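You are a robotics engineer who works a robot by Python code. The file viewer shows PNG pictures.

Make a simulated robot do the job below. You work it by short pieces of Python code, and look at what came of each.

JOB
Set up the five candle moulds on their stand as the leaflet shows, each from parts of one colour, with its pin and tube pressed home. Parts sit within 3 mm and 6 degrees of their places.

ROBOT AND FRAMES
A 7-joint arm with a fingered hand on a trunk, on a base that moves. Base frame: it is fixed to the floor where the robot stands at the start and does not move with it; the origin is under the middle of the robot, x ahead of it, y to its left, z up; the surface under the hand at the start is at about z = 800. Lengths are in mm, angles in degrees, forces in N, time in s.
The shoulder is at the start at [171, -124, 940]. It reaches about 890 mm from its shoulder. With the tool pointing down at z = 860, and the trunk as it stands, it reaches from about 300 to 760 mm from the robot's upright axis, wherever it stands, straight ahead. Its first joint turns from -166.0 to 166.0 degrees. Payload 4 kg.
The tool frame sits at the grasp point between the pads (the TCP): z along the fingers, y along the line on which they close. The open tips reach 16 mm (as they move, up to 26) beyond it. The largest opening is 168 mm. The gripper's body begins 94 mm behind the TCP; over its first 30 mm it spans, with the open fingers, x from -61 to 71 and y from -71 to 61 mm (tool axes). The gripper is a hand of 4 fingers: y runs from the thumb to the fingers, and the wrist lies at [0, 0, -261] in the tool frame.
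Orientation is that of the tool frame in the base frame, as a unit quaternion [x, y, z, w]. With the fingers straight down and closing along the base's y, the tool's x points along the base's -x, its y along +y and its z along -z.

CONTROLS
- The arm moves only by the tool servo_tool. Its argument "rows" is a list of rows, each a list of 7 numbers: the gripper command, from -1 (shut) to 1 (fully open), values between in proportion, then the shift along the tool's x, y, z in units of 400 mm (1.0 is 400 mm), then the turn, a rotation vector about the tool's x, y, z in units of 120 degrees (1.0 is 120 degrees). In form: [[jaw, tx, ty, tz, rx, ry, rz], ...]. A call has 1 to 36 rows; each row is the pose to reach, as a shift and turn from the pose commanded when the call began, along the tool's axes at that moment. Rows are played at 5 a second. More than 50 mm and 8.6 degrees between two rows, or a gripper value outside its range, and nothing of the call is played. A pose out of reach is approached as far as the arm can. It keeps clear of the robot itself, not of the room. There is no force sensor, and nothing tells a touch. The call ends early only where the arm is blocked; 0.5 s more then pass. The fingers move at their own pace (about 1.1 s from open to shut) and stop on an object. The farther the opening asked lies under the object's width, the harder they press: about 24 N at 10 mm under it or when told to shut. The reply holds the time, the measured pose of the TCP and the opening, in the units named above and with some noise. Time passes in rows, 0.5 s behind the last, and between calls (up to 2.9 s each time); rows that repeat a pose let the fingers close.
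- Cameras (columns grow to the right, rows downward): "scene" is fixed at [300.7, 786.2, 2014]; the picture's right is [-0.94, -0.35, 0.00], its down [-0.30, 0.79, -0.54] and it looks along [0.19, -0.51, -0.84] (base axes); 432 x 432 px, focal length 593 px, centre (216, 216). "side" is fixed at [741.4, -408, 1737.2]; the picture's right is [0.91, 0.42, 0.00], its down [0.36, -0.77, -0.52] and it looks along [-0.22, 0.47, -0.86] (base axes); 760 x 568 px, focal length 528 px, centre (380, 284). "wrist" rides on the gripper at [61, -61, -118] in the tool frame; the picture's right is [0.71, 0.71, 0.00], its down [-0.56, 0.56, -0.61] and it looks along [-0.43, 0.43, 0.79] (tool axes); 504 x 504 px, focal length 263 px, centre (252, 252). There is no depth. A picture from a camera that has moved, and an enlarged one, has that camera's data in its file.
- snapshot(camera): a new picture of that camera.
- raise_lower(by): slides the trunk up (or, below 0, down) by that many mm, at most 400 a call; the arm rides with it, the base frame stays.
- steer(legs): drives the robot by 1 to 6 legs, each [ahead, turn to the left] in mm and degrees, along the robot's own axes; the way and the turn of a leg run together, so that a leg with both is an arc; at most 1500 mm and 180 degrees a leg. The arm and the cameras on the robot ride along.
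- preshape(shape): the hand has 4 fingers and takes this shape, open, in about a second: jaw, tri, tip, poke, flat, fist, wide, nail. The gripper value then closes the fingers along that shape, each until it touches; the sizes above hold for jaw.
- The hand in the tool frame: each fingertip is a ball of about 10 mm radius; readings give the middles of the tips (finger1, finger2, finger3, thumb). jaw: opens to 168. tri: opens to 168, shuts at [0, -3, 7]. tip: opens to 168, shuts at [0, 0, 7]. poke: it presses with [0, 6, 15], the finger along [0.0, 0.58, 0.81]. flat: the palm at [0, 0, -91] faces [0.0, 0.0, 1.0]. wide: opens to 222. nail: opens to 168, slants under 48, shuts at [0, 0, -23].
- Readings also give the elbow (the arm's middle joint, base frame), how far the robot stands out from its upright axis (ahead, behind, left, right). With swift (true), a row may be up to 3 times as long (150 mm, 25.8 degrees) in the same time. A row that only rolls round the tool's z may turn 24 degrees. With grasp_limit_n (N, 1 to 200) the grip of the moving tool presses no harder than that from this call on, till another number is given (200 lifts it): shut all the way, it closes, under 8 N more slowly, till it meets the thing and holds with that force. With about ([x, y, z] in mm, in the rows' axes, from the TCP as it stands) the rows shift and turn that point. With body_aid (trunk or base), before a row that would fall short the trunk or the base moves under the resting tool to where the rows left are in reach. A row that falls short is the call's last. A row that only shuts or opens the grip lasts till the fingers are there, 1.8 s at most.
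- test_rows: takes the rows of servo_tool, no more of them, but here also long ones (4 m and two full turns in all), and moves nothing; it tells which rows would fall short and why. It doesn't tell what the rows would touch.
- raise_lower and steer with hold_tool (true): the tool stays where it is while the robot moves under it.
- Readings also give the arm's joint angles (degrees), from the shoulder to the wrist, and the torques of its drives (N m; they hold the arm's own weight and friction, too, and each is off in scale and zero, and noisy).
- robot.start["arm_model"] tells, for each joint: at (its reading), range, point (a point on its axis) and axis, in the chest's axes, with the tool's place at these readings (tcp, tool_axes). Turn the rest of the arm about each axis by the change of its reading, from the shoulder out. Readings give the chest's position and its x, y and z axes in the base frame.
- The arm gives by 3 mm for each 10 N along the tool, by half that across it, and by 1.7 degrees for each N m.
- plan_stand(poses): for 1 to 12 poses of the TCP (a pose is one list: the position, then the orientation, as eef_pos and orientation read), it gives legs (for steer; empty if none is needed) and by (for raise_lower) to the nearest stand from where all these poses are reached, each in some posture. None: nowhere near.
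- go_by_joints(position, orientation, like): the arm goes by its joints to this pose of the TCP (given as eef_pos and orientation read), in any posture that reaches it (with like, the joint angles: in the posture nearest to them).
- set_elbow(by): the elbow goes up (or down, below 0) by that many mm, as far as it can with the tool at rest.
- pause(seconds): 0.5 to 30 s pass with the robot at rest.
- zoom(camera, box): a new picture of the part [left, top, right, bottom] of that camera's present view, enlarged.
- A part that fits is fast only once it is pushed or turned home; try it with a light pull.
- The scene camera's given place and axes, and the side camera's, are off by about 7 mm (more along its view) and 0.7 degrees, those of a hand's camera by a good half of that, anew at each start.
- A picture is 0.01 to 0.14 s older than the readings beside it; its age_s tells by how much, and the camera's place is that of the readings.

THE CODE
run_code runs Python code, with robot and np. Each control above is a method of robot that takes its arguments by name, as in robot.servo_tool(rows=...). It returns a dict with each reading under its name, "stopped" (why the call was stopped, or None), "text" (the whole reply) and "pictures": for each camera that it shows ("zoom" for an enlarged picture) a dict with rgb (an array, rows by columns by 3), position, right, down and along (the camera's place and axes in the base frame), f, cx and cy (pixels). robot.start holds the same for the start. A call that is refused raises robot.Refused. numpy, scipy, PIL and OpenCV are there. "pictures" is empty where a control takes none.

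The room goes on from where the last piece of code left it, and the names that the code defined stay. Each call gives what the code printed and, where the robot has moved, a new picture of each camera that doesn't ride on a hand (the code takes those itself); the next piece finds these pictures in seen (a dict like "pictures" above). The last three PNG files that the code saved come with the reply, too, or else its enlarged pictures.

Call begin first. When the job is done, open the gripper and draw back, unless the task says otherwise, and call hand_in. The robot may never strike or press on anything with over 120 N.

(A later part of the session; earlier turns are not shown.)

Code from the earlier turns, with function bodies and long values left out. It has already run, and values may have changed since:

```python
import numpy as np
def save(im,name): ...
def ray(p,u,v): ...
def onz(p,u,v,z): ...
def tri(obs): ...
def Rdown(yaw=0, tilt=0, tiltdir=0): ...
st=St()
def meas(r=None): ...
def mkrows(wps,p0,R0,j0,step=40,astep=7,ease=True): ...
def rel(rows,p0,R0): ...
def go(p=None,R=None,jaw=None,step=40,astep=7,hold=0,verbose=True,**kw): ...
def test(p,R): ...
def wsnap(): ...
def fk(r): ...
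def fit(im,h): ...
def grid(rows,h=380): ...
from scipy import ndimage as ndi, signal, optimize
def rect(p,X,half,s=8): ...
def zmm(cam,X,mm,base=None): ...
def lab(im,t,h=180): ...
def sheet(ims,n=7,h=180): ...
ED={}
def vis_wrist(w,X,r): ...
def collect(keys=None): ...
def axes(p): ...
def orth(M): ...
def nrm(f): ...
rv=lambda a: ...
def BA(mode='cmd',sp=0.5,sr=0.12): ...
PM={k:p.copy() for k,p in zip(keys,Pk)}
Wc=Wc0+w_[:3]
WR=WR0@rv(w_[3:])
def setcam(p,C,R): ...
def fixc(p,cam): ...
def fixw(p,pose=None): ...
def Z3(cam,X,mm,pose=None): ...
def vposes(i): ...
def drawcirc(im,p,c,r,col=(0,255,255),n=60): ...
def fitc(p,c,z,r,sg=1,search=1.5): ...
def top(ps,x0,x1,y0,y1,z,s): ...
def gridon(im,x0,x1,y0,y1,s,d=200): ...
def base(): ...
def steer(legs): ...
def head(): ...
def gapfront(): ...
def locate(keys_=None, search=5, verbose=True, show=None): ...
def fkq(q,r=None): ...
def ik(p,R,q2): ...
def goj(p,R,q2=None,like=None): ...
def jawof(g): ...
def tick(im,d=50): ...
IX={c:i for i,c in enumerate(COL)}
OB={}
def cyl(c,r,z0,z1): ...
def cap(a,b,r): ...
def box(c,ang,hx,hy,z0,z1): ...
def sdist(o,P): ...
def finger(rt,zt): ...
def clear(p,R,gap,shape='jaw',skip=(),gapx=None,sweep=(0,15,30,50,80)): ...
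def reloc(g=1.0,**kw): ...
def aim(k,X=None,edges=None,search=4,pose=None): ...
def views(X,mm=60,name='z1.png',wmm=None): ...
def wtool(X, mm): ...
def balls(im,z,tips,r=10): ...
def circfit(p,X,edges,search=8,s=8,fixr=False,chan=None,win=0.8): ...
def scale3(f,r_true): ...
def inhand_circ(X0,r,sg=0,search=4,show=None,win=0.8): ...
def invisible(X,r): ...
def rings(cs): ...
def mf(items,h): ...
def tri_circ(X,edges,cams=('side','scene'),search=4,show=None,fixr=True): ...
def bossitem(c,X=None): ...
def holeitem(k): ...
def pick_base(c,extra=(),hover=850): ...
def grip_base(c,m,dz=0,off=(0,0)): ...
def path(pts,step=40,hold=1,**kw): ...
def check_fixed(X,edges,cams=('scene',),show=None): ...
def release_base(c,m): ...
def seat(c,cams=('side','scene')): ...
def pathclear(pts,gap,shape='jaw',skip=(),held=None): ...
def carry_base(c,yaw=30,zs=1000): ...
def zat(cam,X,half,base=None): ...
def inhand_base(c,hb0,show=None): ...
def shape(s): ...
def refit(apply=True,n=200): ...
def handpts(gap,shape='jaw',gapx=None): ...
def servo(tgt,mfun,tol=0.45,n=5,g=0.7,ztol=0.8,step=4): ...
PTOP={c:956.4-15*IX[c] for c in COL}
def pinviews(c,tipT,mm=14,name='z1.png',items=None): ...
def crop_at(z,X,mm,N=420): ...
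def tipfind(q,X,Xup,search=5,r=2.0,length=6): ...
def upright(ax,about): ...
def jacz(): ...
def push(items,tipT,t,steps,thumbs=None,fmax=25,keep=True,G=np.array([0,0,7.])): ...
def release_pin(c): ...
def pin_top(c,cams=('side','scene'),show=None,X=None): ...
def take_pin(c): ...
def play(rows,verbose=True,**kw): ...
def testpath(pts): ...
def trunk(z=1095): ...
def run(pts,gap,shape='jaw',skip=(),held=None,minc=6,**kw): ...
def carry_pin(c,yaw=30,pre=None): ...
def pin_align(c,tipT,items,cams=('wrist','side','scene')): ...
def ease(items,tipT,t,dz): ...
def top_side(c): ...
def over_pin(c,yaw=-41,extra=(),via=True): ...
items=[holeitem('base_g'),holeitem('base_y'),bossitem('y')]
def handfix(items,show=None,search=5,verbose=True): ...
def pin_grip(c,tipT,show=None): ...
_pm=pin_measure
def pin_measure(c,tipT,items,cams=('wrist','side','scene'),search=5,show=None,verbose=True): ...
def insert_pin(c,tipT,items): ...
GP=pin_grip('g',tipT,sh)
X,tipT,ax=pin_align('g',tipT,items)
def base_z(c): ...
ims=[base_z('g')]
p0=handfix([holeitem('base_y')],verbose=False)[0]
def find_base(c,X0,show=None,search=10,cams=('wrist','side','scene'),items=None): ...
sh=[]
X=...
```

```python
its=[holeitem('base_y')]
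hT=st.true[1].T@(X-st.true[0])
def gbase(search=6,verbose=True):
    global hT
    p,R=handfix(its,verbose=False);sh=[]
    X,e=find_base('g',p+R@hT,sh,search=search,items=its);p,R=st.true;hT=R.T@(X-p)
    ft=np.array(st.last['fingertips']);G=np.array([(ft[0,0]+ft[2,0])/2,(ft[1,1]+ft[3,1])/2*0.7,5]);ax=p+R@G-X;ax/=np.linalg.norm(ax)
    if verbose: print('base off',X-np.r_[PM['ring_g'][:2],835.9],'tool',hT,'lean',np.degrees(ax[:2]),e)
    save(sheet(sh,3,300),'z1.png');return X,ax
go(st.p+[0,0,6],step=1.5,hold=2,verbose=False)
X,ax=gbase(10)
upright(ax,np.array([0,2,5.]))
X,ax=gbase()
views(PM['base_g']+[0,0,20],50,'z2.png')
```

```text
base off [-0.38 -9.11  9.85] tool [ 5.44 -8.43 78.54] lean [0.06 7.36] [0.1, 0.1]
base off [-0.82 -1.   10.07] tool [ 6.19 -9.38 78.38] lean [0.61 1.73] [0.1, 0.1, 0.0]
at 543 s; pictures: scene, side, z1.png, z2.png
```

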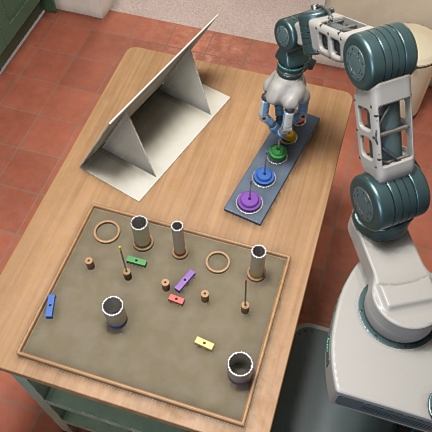

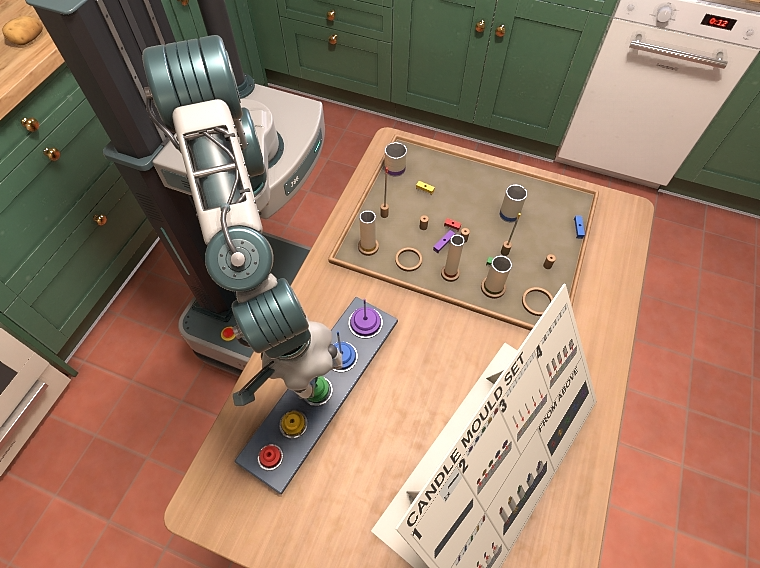

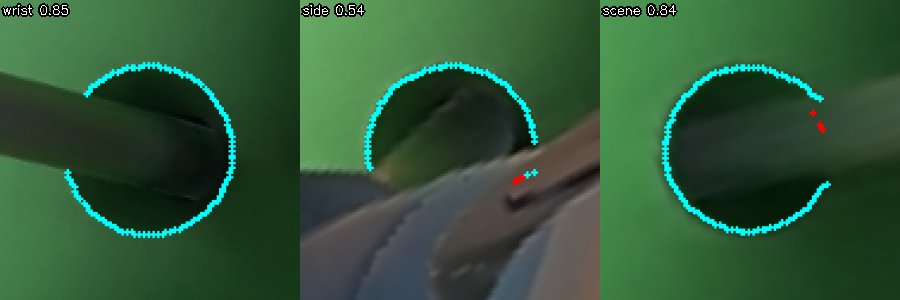

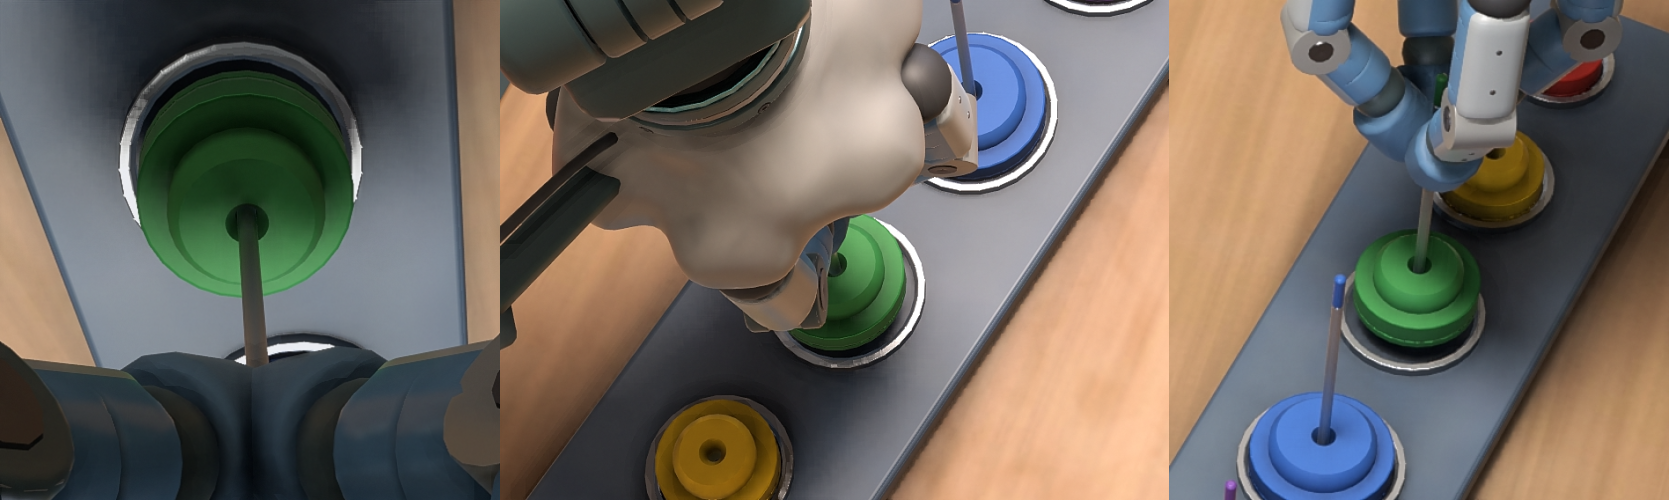

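```python
upright(ax,hT)
def mb():
    X,ax=gbase(4,False);st.ax=ax;return X-20*ax+[0,0,20]
tg=np.r_[PM['ring_g'][:2],835.9]
servo(tg+[0,0,6],mb,tol=0.6,n=5,g=0.45,ztol=1.0);print(np.degrees(st.ax[:2]))
for i in range(5):
    go(st.p+[0,0,-1.8],hold=1,verbose=False);X,ax=gbase(4);print(st.last['joint torques'][2:4])
    if X[2]<836.4: break
views(PM['base_g']+[0,0,20],50,'z2.png')
```

```text
servo left [0.34 2.51 0.77] after 4 gap 3.3 tq [-12.44, -5.37]
[0.3  3.17]
base off [-0.89 -0.64  2.7 ] tool [  9.66 -15.17  84.57] lean [-0.03  2.88] [0.2, 0.6, 0.6]
[-12.39, -5.54]
base off [-0.41  0.98  1.17] tool [  8.55 -13.73  85.21] lean [-0.34  1.26] [0.3, 0.7, 0.5]
[-12.31, -5.29]
base off [-0.31  1.61  0.91] tool [  7.69 -12.83  84.38] lean [-0.29  0.76] [0.3, 0.3, 0.0]
[-10.93, -4.63]
base off [-0.75  1.42  0.82] tool [  8.15 -12.49  81.99] lean [0.11 1.06] [0.3, 0.3, 0.1]
[-11.69, -4.72]
base off [-0.48  1.48  0.78] tool [  7.69 -12.6   81.1 ] lean [-0.5   1.22] [0.2, 0.1, 0.1]
[-11.03, -4.45]
at 586 s; pictures: scene, side, z1.png, z2.png
```

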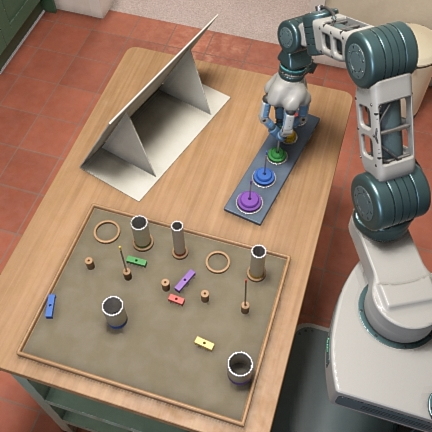

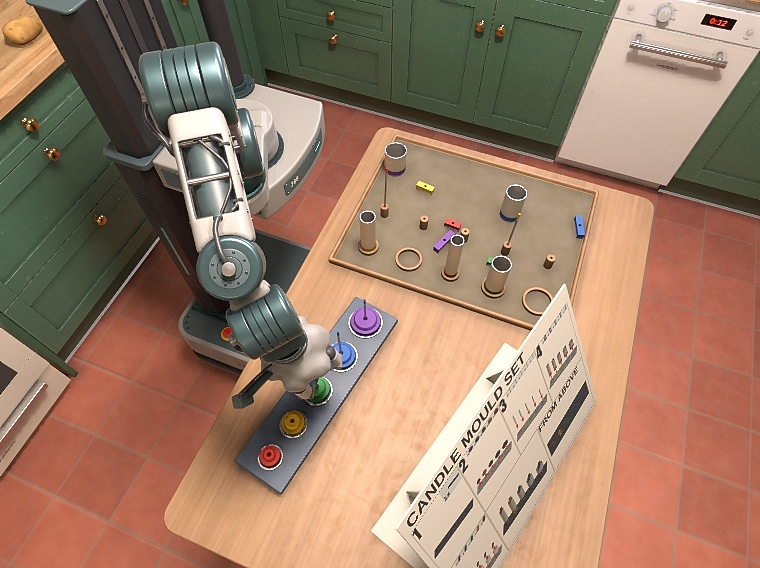

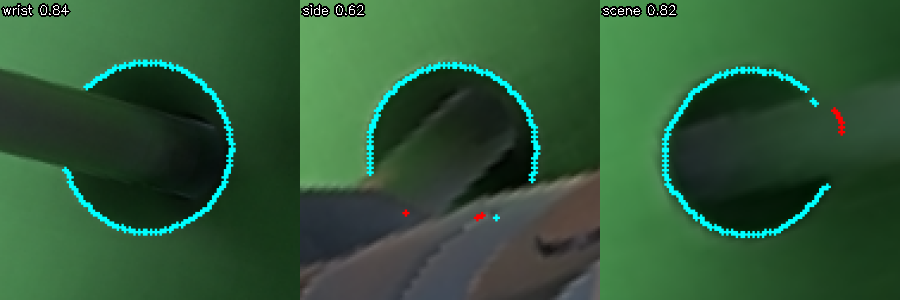

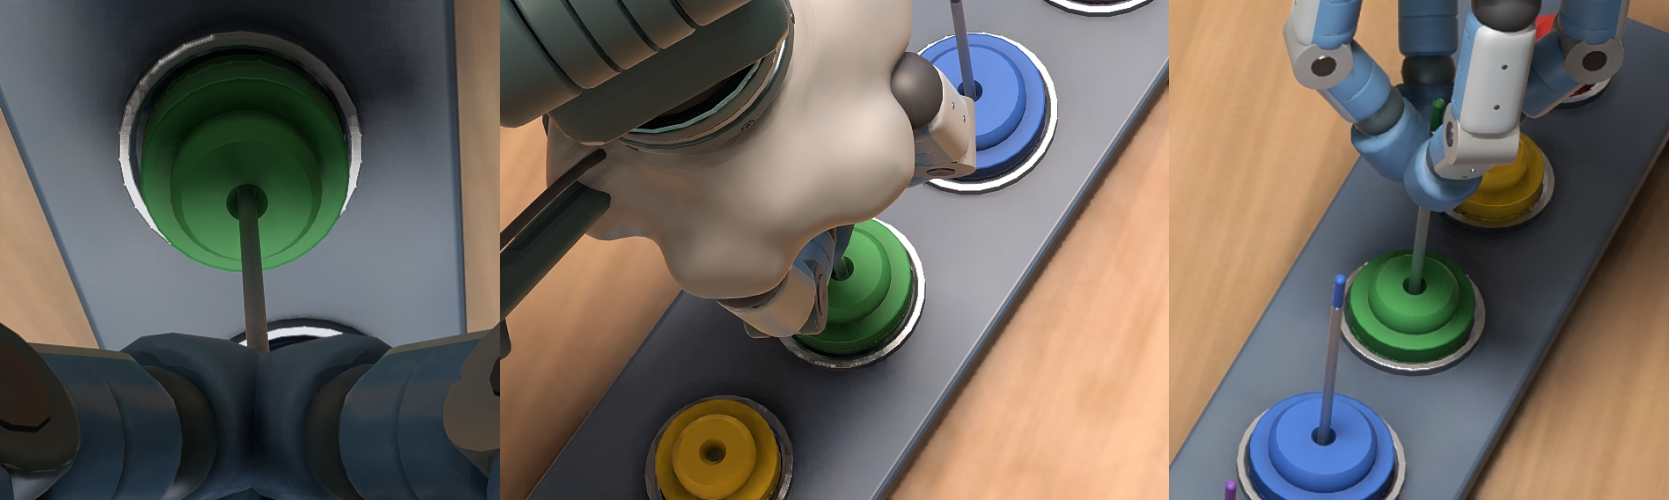

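```python
go(jaw=jawof(6),hold=3,verbose=False);go(jaw=jawof(14),hold=2,verbose=False);go(jaw=jawof(28),hold=2,verbose=False)
X,ax=gbase(4)
go(st.p+[0,0,55],step=10,verbose=False)
OB['sp_g']=[cap(PM['base_g'],np.r_[PM['base_g'][:2],PTOP['g']+14],2.2)]
go(np.r_[st.p[:2],1030],Rdown(25),hold=1)
run([([545,130,1030],Rdown(0)),([709,287,1020],Rdown(-41))],28)
def seat(c,cams=('side','scene')):
    sh=[];X,e,cv=tri_circ(np.r_[PM['ring_'+c][:2],835.8],[(4.4,1)],cams=cams,show=sh,search=3)
    if min(cv)<0.5:
        z=Z3('side',np.r_[PM['ring_'+c][:2],835.9],20);f=circfit(z,np.r_[PM['ring_'+c][:2],835.9],[(4.4,1)],search=3,fixr=True);X=f['X'];e='side only'
    print('seat',c,X,'off',(X-PM['ring_'+c])[:2],e,cv);return X
for c_ in 'gbp': PM['base_'+c_]=seat(c_);top_side(c_)
save(Z3('side',[500,-150,860],170)['rgb'],'z2.png')
```

```text
base off [-0.15  1.06  0.23] tool [  7.62 -13.15  80.58] lean [-0.54  0.23] [0.0, 0.0]
at [ 499.9 -156.9 1029.1] err [-0.68  0.23 -0.9 ] rot [-0.09 -0.14 -0.29] gap 28.7 q [59.0, -13.9, 8.0, 101.1, -0.4, 70.7, -155.6]
(61.8, 'pin_y', 'f2', array([ 695.,  273., 1021.])) every row is in reach
at [ 709.1  287.9 1017.4] err [ 0.1  0.9 -2.6] rot [-0.15 -0.07 -0.07] gap 28.7 q [2.6, -8.9, 20.7, 86.5, 0.5, 72.8, -39.4]
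seat g [ 500.03 -157.2   835.9 ] off [-0.21  0.92] side only [np.float64(0.85), np.float64(0.09)]
g top by side only [ 499.96 -157.27  938.75] [-0.07 -0.07] 0.86
seat b [508.77 -80.26 835.9 ] off [-0.04  0.27] side only [np.float64(0.85), np.float64(0.02)]
b top by side only [508.73 -80.29 923.71] [-0.03 -0.02] 0.85
seat p [517.87   3.33 836.16] off [-0.06  0.09] [0.0, 0.0] [np.float64(0.86), np.float64(0.83)]
p top by side only [517.81   3.3  908.4 ] [-0.06 -0.03] 0.83
at 601 s; pictures: scene, side, z1.png, z2.png
```

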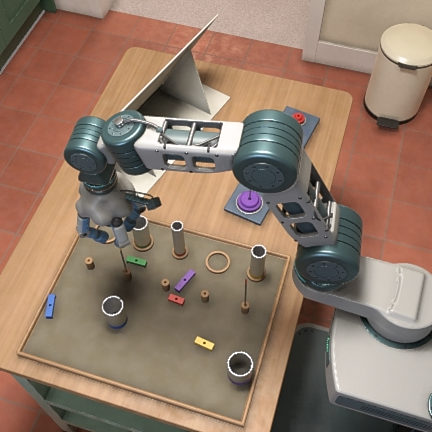

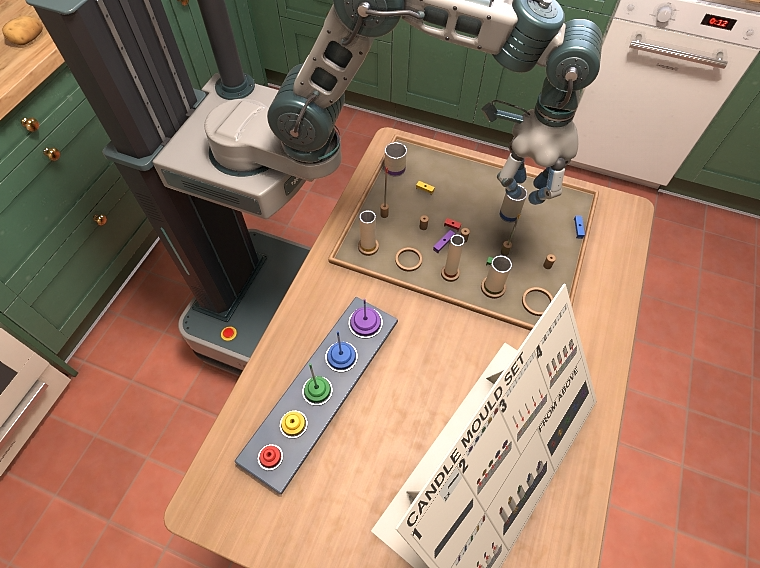

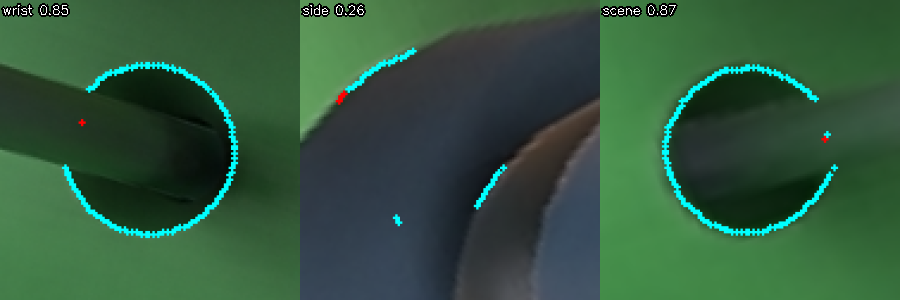

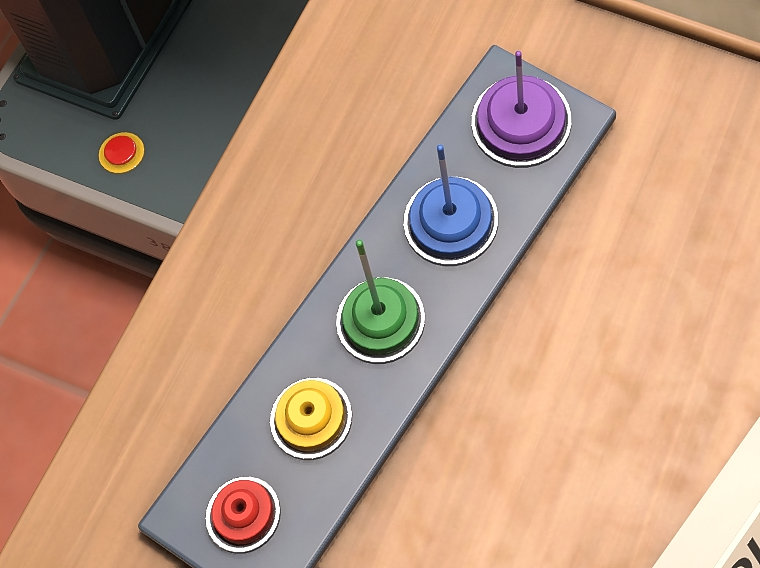

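```python
def push(items,tipT,t,steps,thumbs=None,fmax=25,keep=True,G=np.array([0,0,7.]),dmin=-99):
    p,R=handfix(items,verbose=False);tq0=np.array(st.last['joint torques'][2:4]);e0=p[2]-st.p[2];jz=jacz();st.Fmax=0
    for dz in steps:
        e=(t-(p+R@G))[:2] if keep else np.zeros(2)
        e=np.where(np.abs(e)>0.7,0.4*e,0)
        ok=go(st.p+np.r_[e,-dz],step=1.5,hold=1,verbose=False)
        p,R=handfix(items,verbose=False);tq=np.array(st.last['joint torques'][2:4]);F=-(tq-tq0)/jz;d=(p+R@tipT)[2]-t[2]
        st.lag=p[2]-st.p[2]-e0;st.Fmax=max(st.Fmax,F.mean())
        print('depth %.1f'%d,'grip off',(p+R@G-t)[:2],'lag %.1f'%st.lag,'F',F.round(1),'n',st.nob)
        if thumbs is not None: thumbs.append(lab(wtool([0,0,-4],14)['rgb'],'%.1f'%d,200))
        if not ok or F.mean()>fmax or d<dmin: break
    return p,R
def insert_pin(c,tipT,items):
    t=PM['base_'+c];th=[lab(wtool([0,0,-4],14)['rgb'],'start',160)]
    go(jaw=-1,hold=1,grasp_limit_n=28,verbose=False)
    p,R=push(items,tipT,t,[3,3,3,3,3,3,3,2,2,2,2,2,2,2,2],th,fmax=17,G=GP,dmin=-20)
    save(sheet(th,8,160),'z1.png');views(t+[0,0,40],70,'z2.png')
over_pin('y',extra=['br_g'],via=False)
take_pin('y')
Lp=carry_pin('y',yaw=25,pre=[([690,290,1040],st.R,25),([660,280,1106],st.R,25)])
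items=[holeitem('base_y'),holeitem('base_r')]
sh=[];X,tipT,ax=pin_measure('y',np.array([0,0,Lp-3.]),items,show=sh,search=8);handfix(items,sh);GP=pin_grip('y',tipT,sh)
save(sheet(sh,3,300),'z1.png')
```

```text
(76.9, 'tube_g', 'th', array([709., 287., 963.])) every row is in reach
at [710.5 289.2 961.2] err [ 1.2   1.78 -2.2 ] rot [-0.04 -0.11  0.04] gap 24.5 q [3.0, -9.4, 24.1, 92.8, 0.2, 63.0, -39.2]
servo left [ 0.92 -0.12 -0.82] after 1 gap 24.5 tq [-12.4, -5.73]
servo left [-0.12 -0.51 -0.11] after 3 gap 24.5 tq [-12.72, -6.01]
handfix ['hold_y', 'br_g'] true-cmd [-0.58  1.39 -1.19] true-meas [-0.76  2.03 -0.79 -0.01 -0.01  0.1 ] res [ 0.2 -1.5  0.1 -0.1  1.2  1.6]
[[8.5, 0.3, 3.1], [-0.2, 5.4, 3.1], [-7.6, -0.2, 2.9], [0.0, -10.5, 3.2]]
(39.6, 'sp_g', 'held', array([ 535., -160., 1098.])) every row is in reach
at [ 490.8 -229.3  981.1] err [-1.37  0.09 -0.9 ] rot [ 0.16 -0.2  -0.29] gap 12.3 q [119.0, -76.0, 56.8, 33.7, -32.3, 89.4, -121.8]
tip [ 493.75 -227.86  852.06] off [ 1.59  1.53 16.24] in tool [ -1.76   0.58 128.13] scores [np.float64(0.87), np.float64(0.71), np.float64(0.69)] res [0.2, 0.2, 0.0] lean deg [-0.87 -0.75]
   lean with grip point [-1.21 -0.04]
handfix ['base_y', 'base_r'] true-cmd [-0.28 -0.07 -1.83] true-meas [ 1.09 -0.16 -0.93 -0.01 -0.03  0.04] res [ 0.1 -0.3  0.5 -0.2  0.2  0.3]
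top in tool [-0.05 -2.69 -4.57] 0.57 grip [-0.18 -2.43  6.  ] by fingers [ 0.45 -2.3   6.  ]
at 624 s; pictures: scene, side, z2.png, z3.png, z1.png
```

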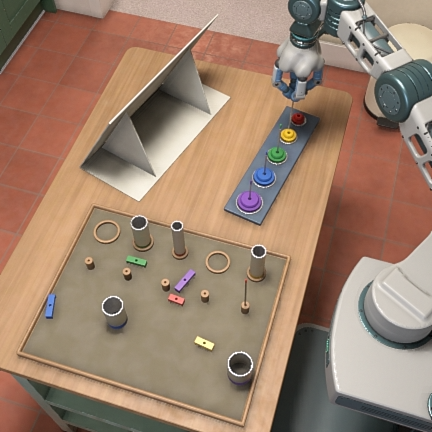

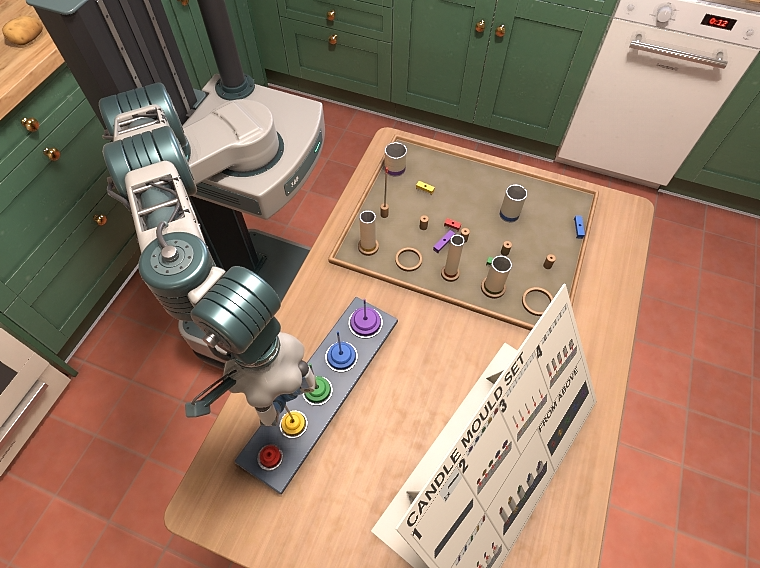

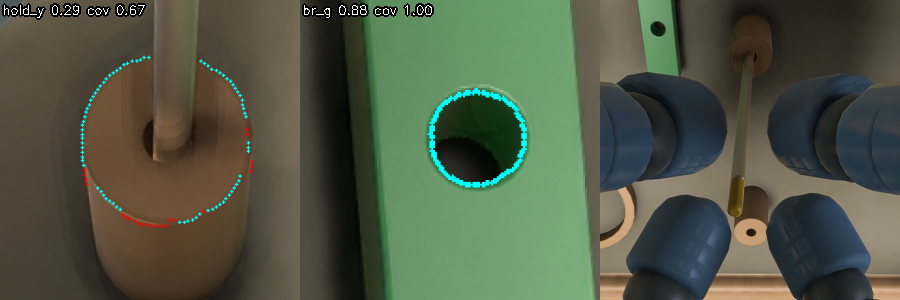

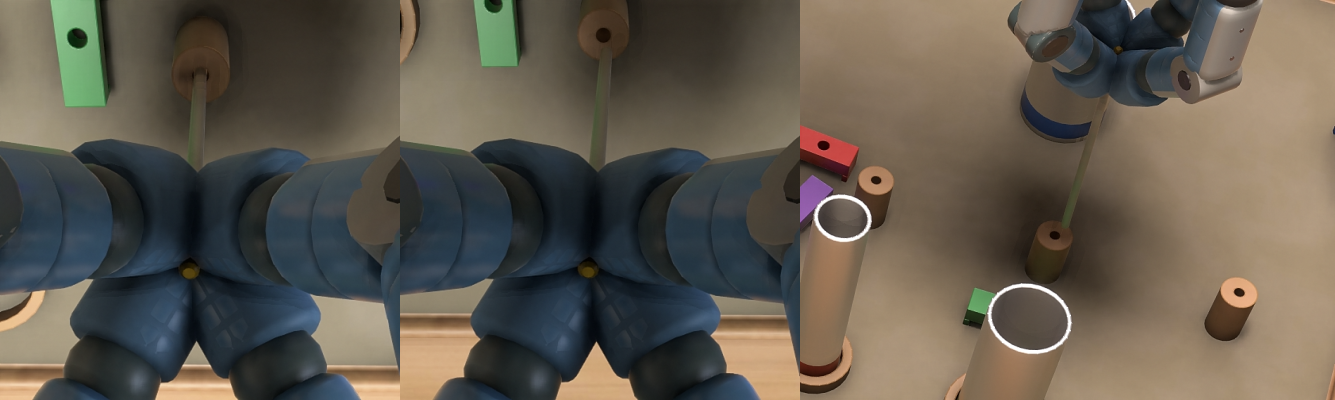

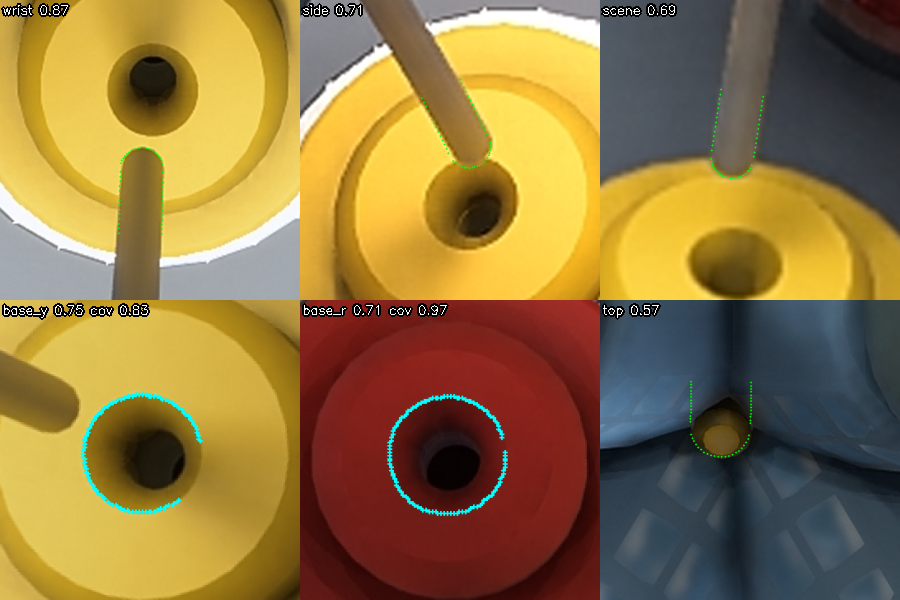

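```python
tp=testpath([(st.p-[0,0,48],st.R)]);print(tp);assert tp.startswith('every')
X,tipT,ax=pin_align('y',tipT,items);print(st.last['joint angles'])
insert_pin('y',tipT,items);print(st.last['joint angles'])
```

```text
every row is in reach
tip [ 493.81 -227.87  851.99] off [ 1.64  1.52 16.17] in tool [ -1.8    0.55 128.18] scores [np.float64(0.86), np.float64(0.74), np.float64(0.68)] res [0.1, 0.2, 0.1] lean deg [-0.89 -0.74]
   lean with grip point [-0.33 -1.74]
servo left [-0.19  0.63 -0.46] after 2 gap 12.4 tq [-17.75, -6.19]
servo left [0.05 0.19 0.34] after 2 gap 12.4 tq [-18.24, -5.87]
tip [ 492.13 -229.6   839.5 ] off [-0.04 -0.21  3.68] in tool [ -1.47   0.21 127.92] scores [np.float64(0.83), np.float64(0.83), np.float64(0.69)] res [0.1, 0.0, 0.0] lean deg [-0.29  1.35]
   lean with grip point [0.28 0.35]
[123.6, -81.9, 63.9, 22.8, -34.8, 93.0, -118.0]
depth 0.8 grip off [ 0.5  -0.09] lag 0.1 F [-0.7  0.7] n 2
depth -2.3 grip off [ 0.54 -0.43] lag 0.0 F [-0.5 -0.7] n 2
depth -5.4 grip off [0.89 0.51] lag -0.1 F [-0.7 -0.2] n 2
depth -9.1 grip off [-0.39  0.39] lag -0.7 F [-1.3  1.1] n 2
depth -11.8 grip off [-0.44  0.17] lag -0.4 F [-1.1 -0.7] n 2
depth -14.4 grip off [0.48 0.31] lag -0.1 F [-1.  -0.3] n 2
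depth -14.7 grip off [ 0.84 -0.37] lag 2.6 F [3.5 3.5] n 2
depth -15.5 grip off [0.65 0.26] lag 3.8 F [6.9 6.8] n 2
depth -15.8 grip off [0.47 0.05] lag 5.5 F [11.1  9.8] n 2
depth -16.3 grip off [-0.58  0.63] lag 6.9 F [12.7 14. ] n 2
depth -16.6 grip off [ 0.51 -0.03] lag 8.7 F [16.6 15.7] n 2
depth -20.0 grip off [-0.05  0.45] lag 7.3 F [14.1 13.4] n 2
[125.8, -83.8, 69.5, 16.9, -37.3, 92.9, -115.8]
at 649 s; pictures: scene, side, z3.png, z1.png, z2.png
```

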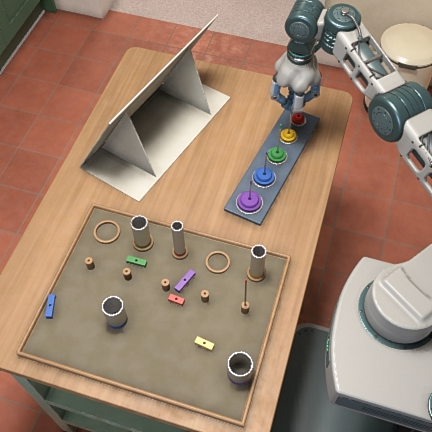

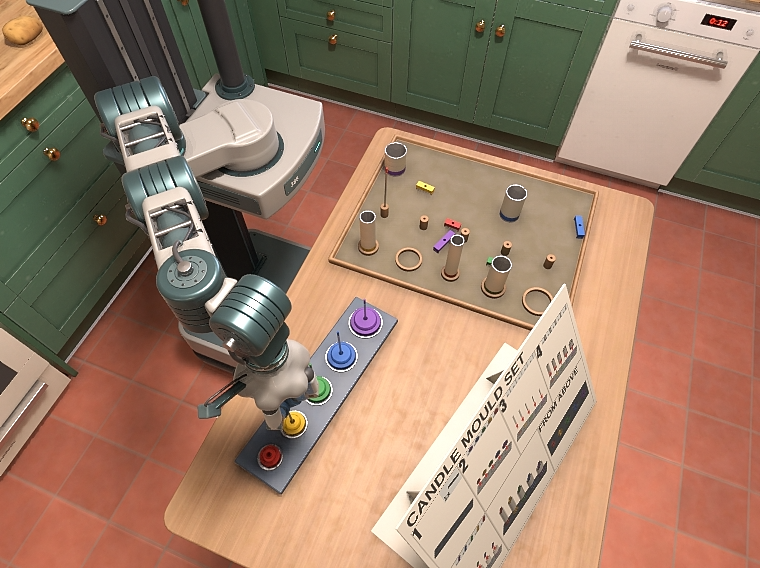

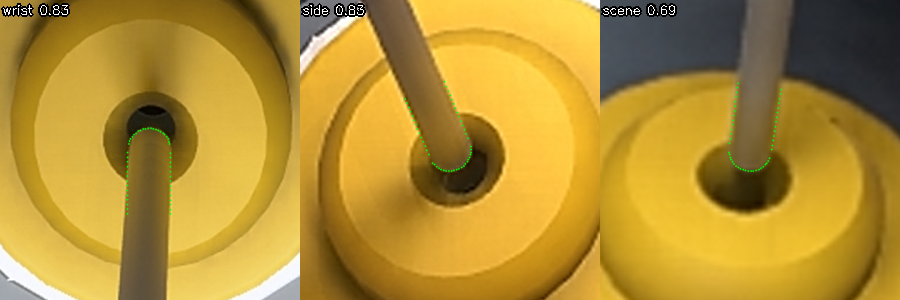

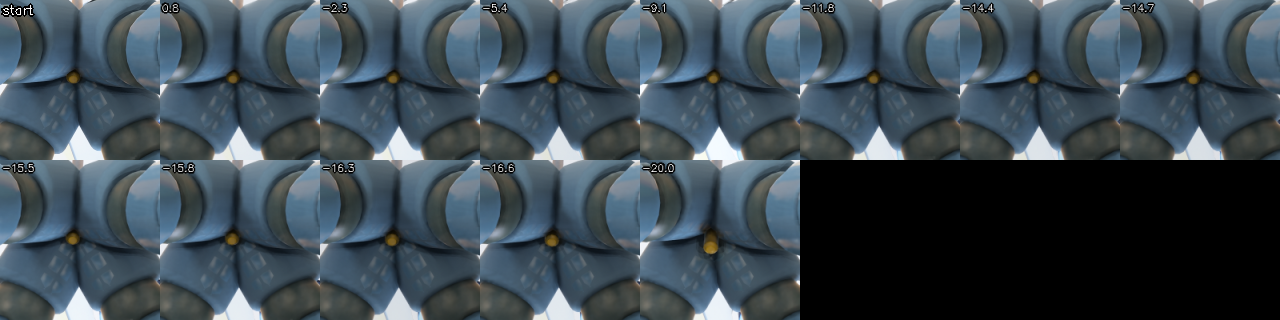

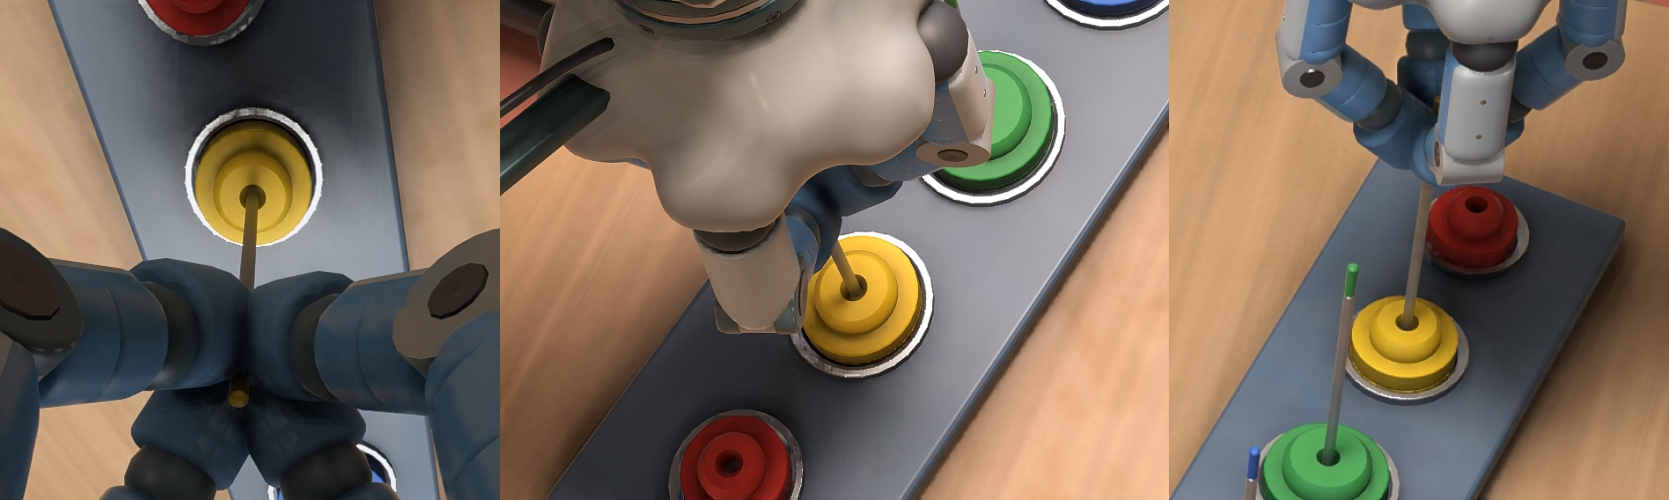

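```python
def release_pin(c):
    go(st.p+[0,0,max(st.lag-3,0)],step=2,verbose=False)
    go(jaw=jawof(8),hold=2,verbose=False);go(jaw=jawof(26),hold=2,verbose=False)
    go(st.p+[0,0,40],step=10,verbose=False)
    OB['sp_'+c]=[cap(PM['base_'+c],np.r_[PM['base_'+c][:2],PTOP[c]+14],2.2)]
    go(np.r_[st.p[:2],max(st.p[2],1030)],Rdown(25),hold=1)
release_pin('y')
run([([530,0,1040],Rdown(0)),([500,200,1040],Rdown(-30))],26)
PM['base_y']=seat('y');top_side('y')
print(st.last['chest position'])
print(testpath([([434,269,1010],Rdown(-41)),([434,269,951],Rdown(-41)),([434,269,1120],Rdown(-41))]))
```

```text
at [ 489.3 -227.7 1030.2] err [-2.26 -0.78  0.2 ] rot [-0.06 -0.25 -0.29] gap 26.3 q [110.3, -66.6, 45.1, 44.6, -31.2, 90.0, -123.3]
(57.1, 'sp_y', 'th', array([ 493., -217., 1030.])) every row is in reach
at [ 498.6  200.9 1039.4] err [-1.4  0.9 -0.6] rot [ 0.05 -0.25 -0.02] gap 26.3 q [65.9, -87.7, -1.5, 110.1, 0.3, 71.3, -34.8]
seat y [ 491.8  -228.48  835.9 ] off [-0.64  1.18] side only [np.float64(0.85), np.float64(0.11)]
y top by side only [ 491.77 -228.52  953.7 ] [-0.03 -0.04] 0.77
[76.2, 209.7, 1094.3]
every row is in reach
at 661 s; pictures: scene, side, 1864_zoom.png, 1865_zoom.png, 1866_zoom.png
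```

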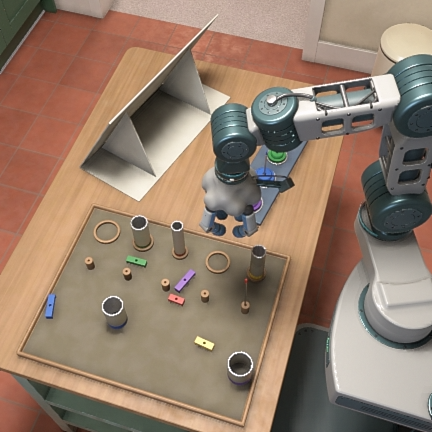

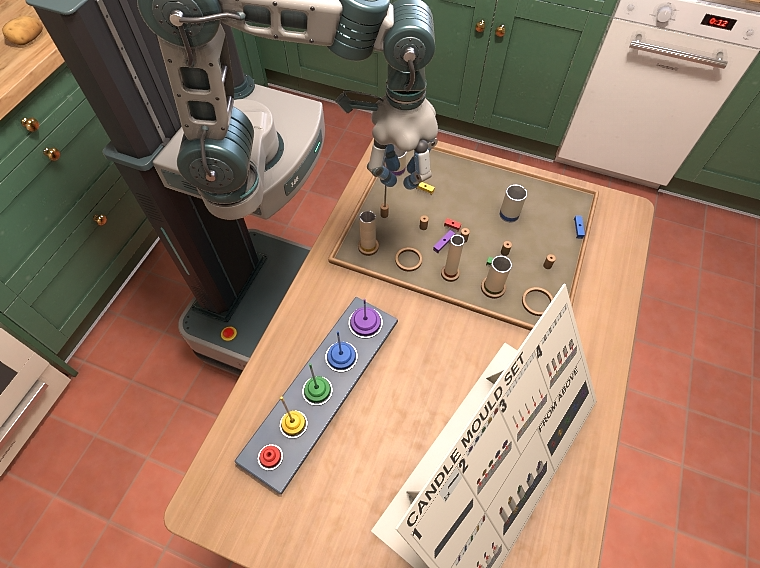

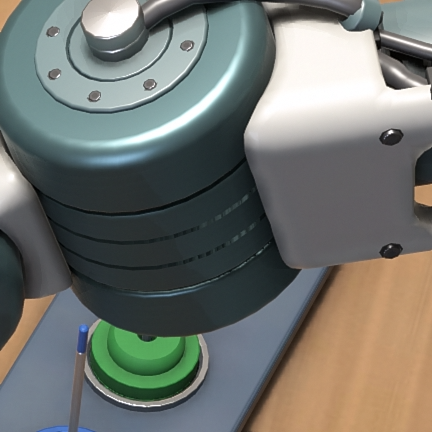

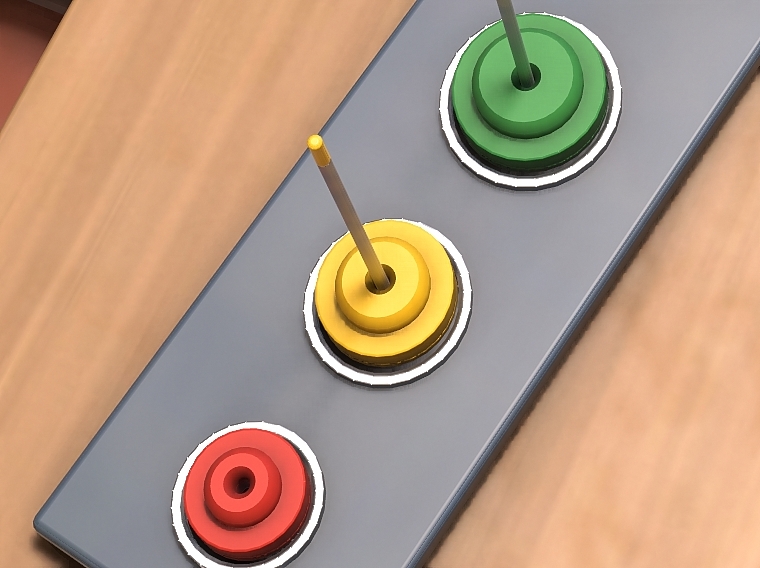

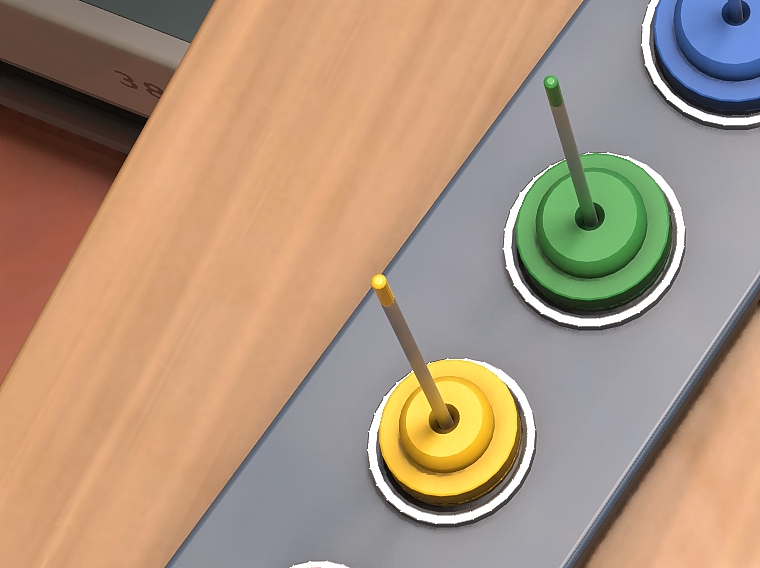

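```python
over_pin('r',extra=['br_y'],via=False)
take_pin('r')
c='r';Lp=146;t=PM['base_r'];yaw=20
pts=[([st.p[0],st.p[1],1010],st.R,15),([490,245,1015],Rdown(-30),25),([535,180,1015],Rdown(-15),25),([570,20,1010],Rdown(0),30),([545,-280,1005],Rdown(yaw),30),(np.r_[t[:2],836+Lp+15],Rdown(yaw),15)]
held=(np.stack([np.zeros(12),np.zeros(12),np.linspace(10,Lp,12)],1),2)
run(pts,2,skip=['hold_r','sb_r','ring_r'],held=held,minc=12)
items=[holeitem('base_r'),holeitem('base_y'),('ring_r',PM['ring_r'],ED['ring_r'])]
sh=[];X,tipT,ax=pin_measure('r',np.array([0,0,Lp-3.]),items,show=sh,search=9);handfix(items,sh);GP=pin_grip('r',tipT,sh)
save(sheet(sh,4,300),'z1.png')
```

```text
(79.1, 'tube_y', 'th', array([434., 269., 978.])) every row is in reach
at [432.1 266.8 976.7] err [-1.75 -2.   -1.7 ] rot [-0.15 -0.07  0.04] gap 23.4 q [61.6, -101.4, -3.2, 125.2, 0.4, 58.1, -5.9]
servo left [-0.88 -1.02  0.33] after 1 gap 23.4 tq [-6.91, -5.76]
servo left [-0.53 -0.01  0.52] after 3 gap 23.4 tq [-7.43, -4.86]
handfix ['hold_r'] true-cmd [-0.61  0.47 -1.31] true-meas [ 0.19 -0.3  -0.62 -0.01 -0.01  0.  ] res [-0.  -0.   2.7]
[[7.4, 0.8, 6.9], [0.3, 9.9, 7.4], [-9.2, -0.1, 5.7], [0.0, -6.1, 7.2]]
(37.8, 'sb_p', 'held', array([ 568.,    1., 1010.])) every row is in reach
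at [ 484.6 -293.3  995.7] err [-0.81  1.43 -1.3 ] rot [-0.19 -0.27 -0.08] gap 0.0 q [87.2, -37.1, 36.7, 65.5, -0.3, 77.4, -155.9]
tip [ 485.69 -294.59  853.4 ] off [ 0.28  0.13 17.64] in tool [  0.91   0.07 142.04] scores [np.float64(0.77), np.float64(0.71), np.float64(0.45)] res [0.0, 0.0, 0.0] lean deg [0.04 0.3 ]
   lean with grip point [ 0.46 -0.63]
handfix ['base_r', 'ring_r'] true-cmd [ 0.35  0.87 -1.58] true-meas [ 1.15 -0.55 -0.28 -0.01 -0.06  0.  ] res [ 0.4 -0.5  0.4 -0.5  0.4  0.1]
top in tool [-1.37  1.22 -5.66] 0.71 grip [-1.19  1.13  6.  ] by fingers [-1.1  1.5  6. ]
at 683 s; pictures: scene, side, z2.png, z3.png, z1.png
```

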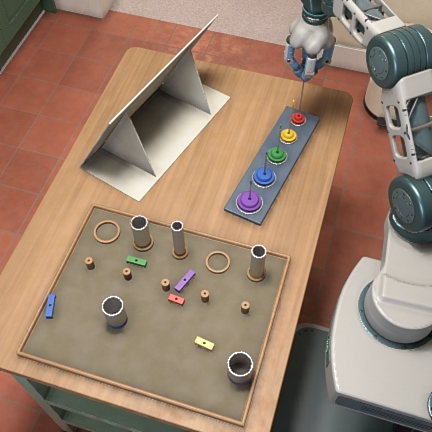

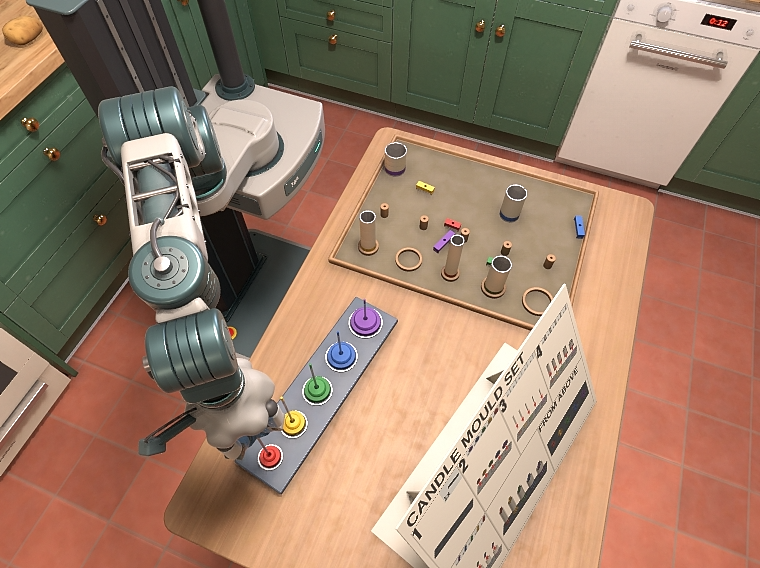

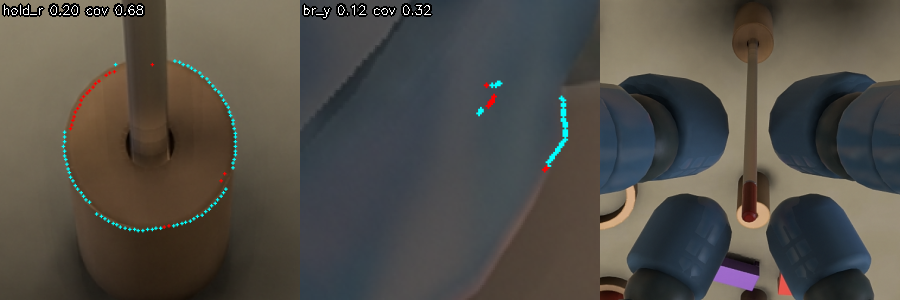

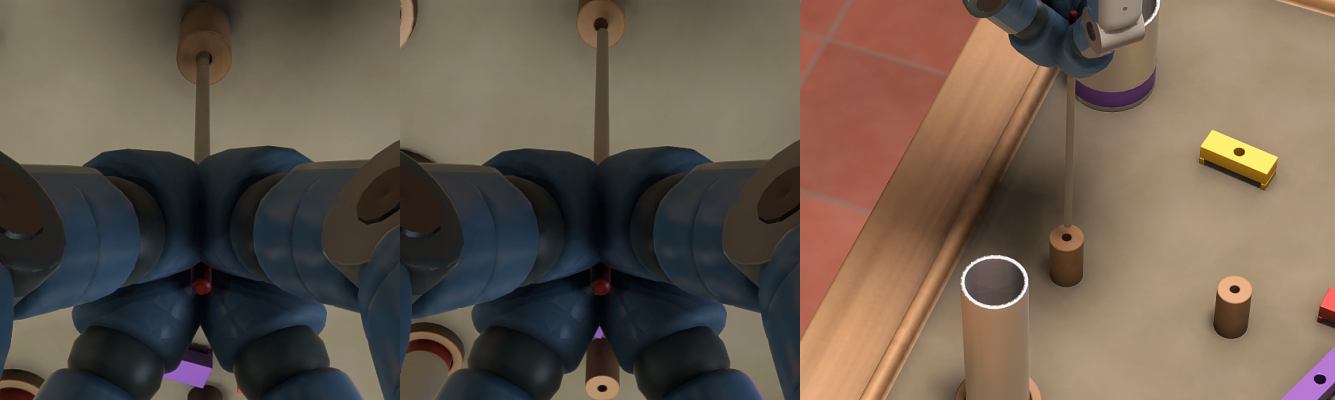

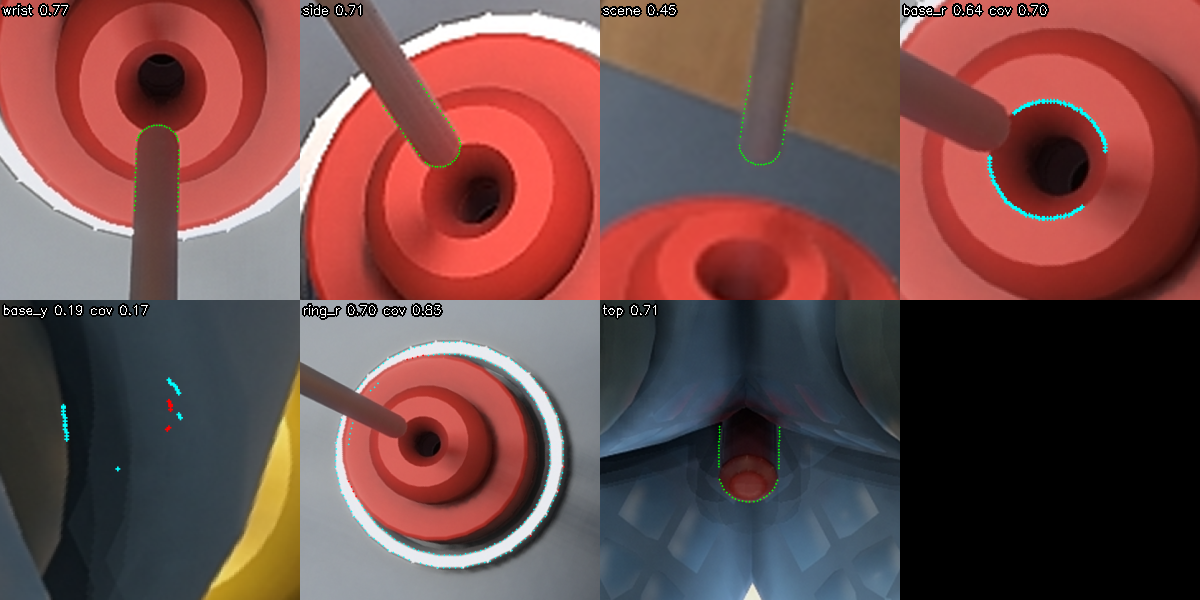

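```python
items=[holeitem('base_r'),('ring_r',PM['ring_r'],ED['ring_r'])]
X,tipT,ax=pin_align('r',tipT,items)
insert_pin('r',tipT,items);print(st.Fmax)
```

```text
tip [ 485.71 -294.59  853.36] off [ 0.31  0.14 17.59] in tool [  0.89   0.06 142.05] scores [np.float64(0.78), np.float64(0.72), np.float64(0.46)] res [0.1, 0.0, 0.1] lean deg [0.03 0.3 ]
   lean with grip point [0.34 0.92]
servo left [ 0.9  -0.27  0.33] after 2 gap 0.0 tq [-15.67, -6.24]
servo left [ 0.07 -0.15  0.4 ] after 2 gap 0.0 tq [-15.7, -5.98]
tip [ 485.41 -294.61  839.3 ] off [0.01 0.12 3.54] in tool [  1.61   1.37 141.87] scores [np.float64(0.85), np.float64(0.77), np.float64(0.58)] res [0.1, 0.1, 0.1] lean deg [ 0.38 -1.29]
   lean with grip point [ 0.68 -0.67]
depth 0.6 grip off [ 0.57 -1.7 ] lag -0.0 F [0.1 0.4] n 2
depth -2.5 grip off [ 0.22 -0.95] lag -0.1 F [0.3 1. ] n 2
depth -4.1 grip off [ 0.99 -0.22] lag 1.2 F [1.6 2.7] n 2
depth -8.1 grip off [0.74 0.66] lag 0.2 F [1.8 2.4] n 2
depth -9.3 grip off [-0.04  0.47] lag 2.1 F [3.3 3.4] n 2
depth -11.7 grip off [-0.61  0.43] lag 2.7 F [6.1 6.5] n 2
depth -14.6 grip off [0.25 0.64] lag 2.8 F [5.6 4.9] n 2
depth -15.3 grip off [ 0.68 -0.32] lag 4.0 F [6.8 7. ] n 2
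depth -16.1 grip off [ 1.66 -1.1 ] lag 5.3 F [ 9.9 10.1] n 2
depth -16.3 grip off [-0.01  0.65] lag 7.1 F [13.  12.2] n 2
depth -16.6 grip off [0.37 0.38] lag 8.8 F [17.  15.6] n 2
depth -17.2 grip off [-0.32  0.91] lag 10.2 F [20.9 18.7] n 2
19.790526668912058
at 709 s; pictures: scene, side, z3.png, z1.png, z2.png
```

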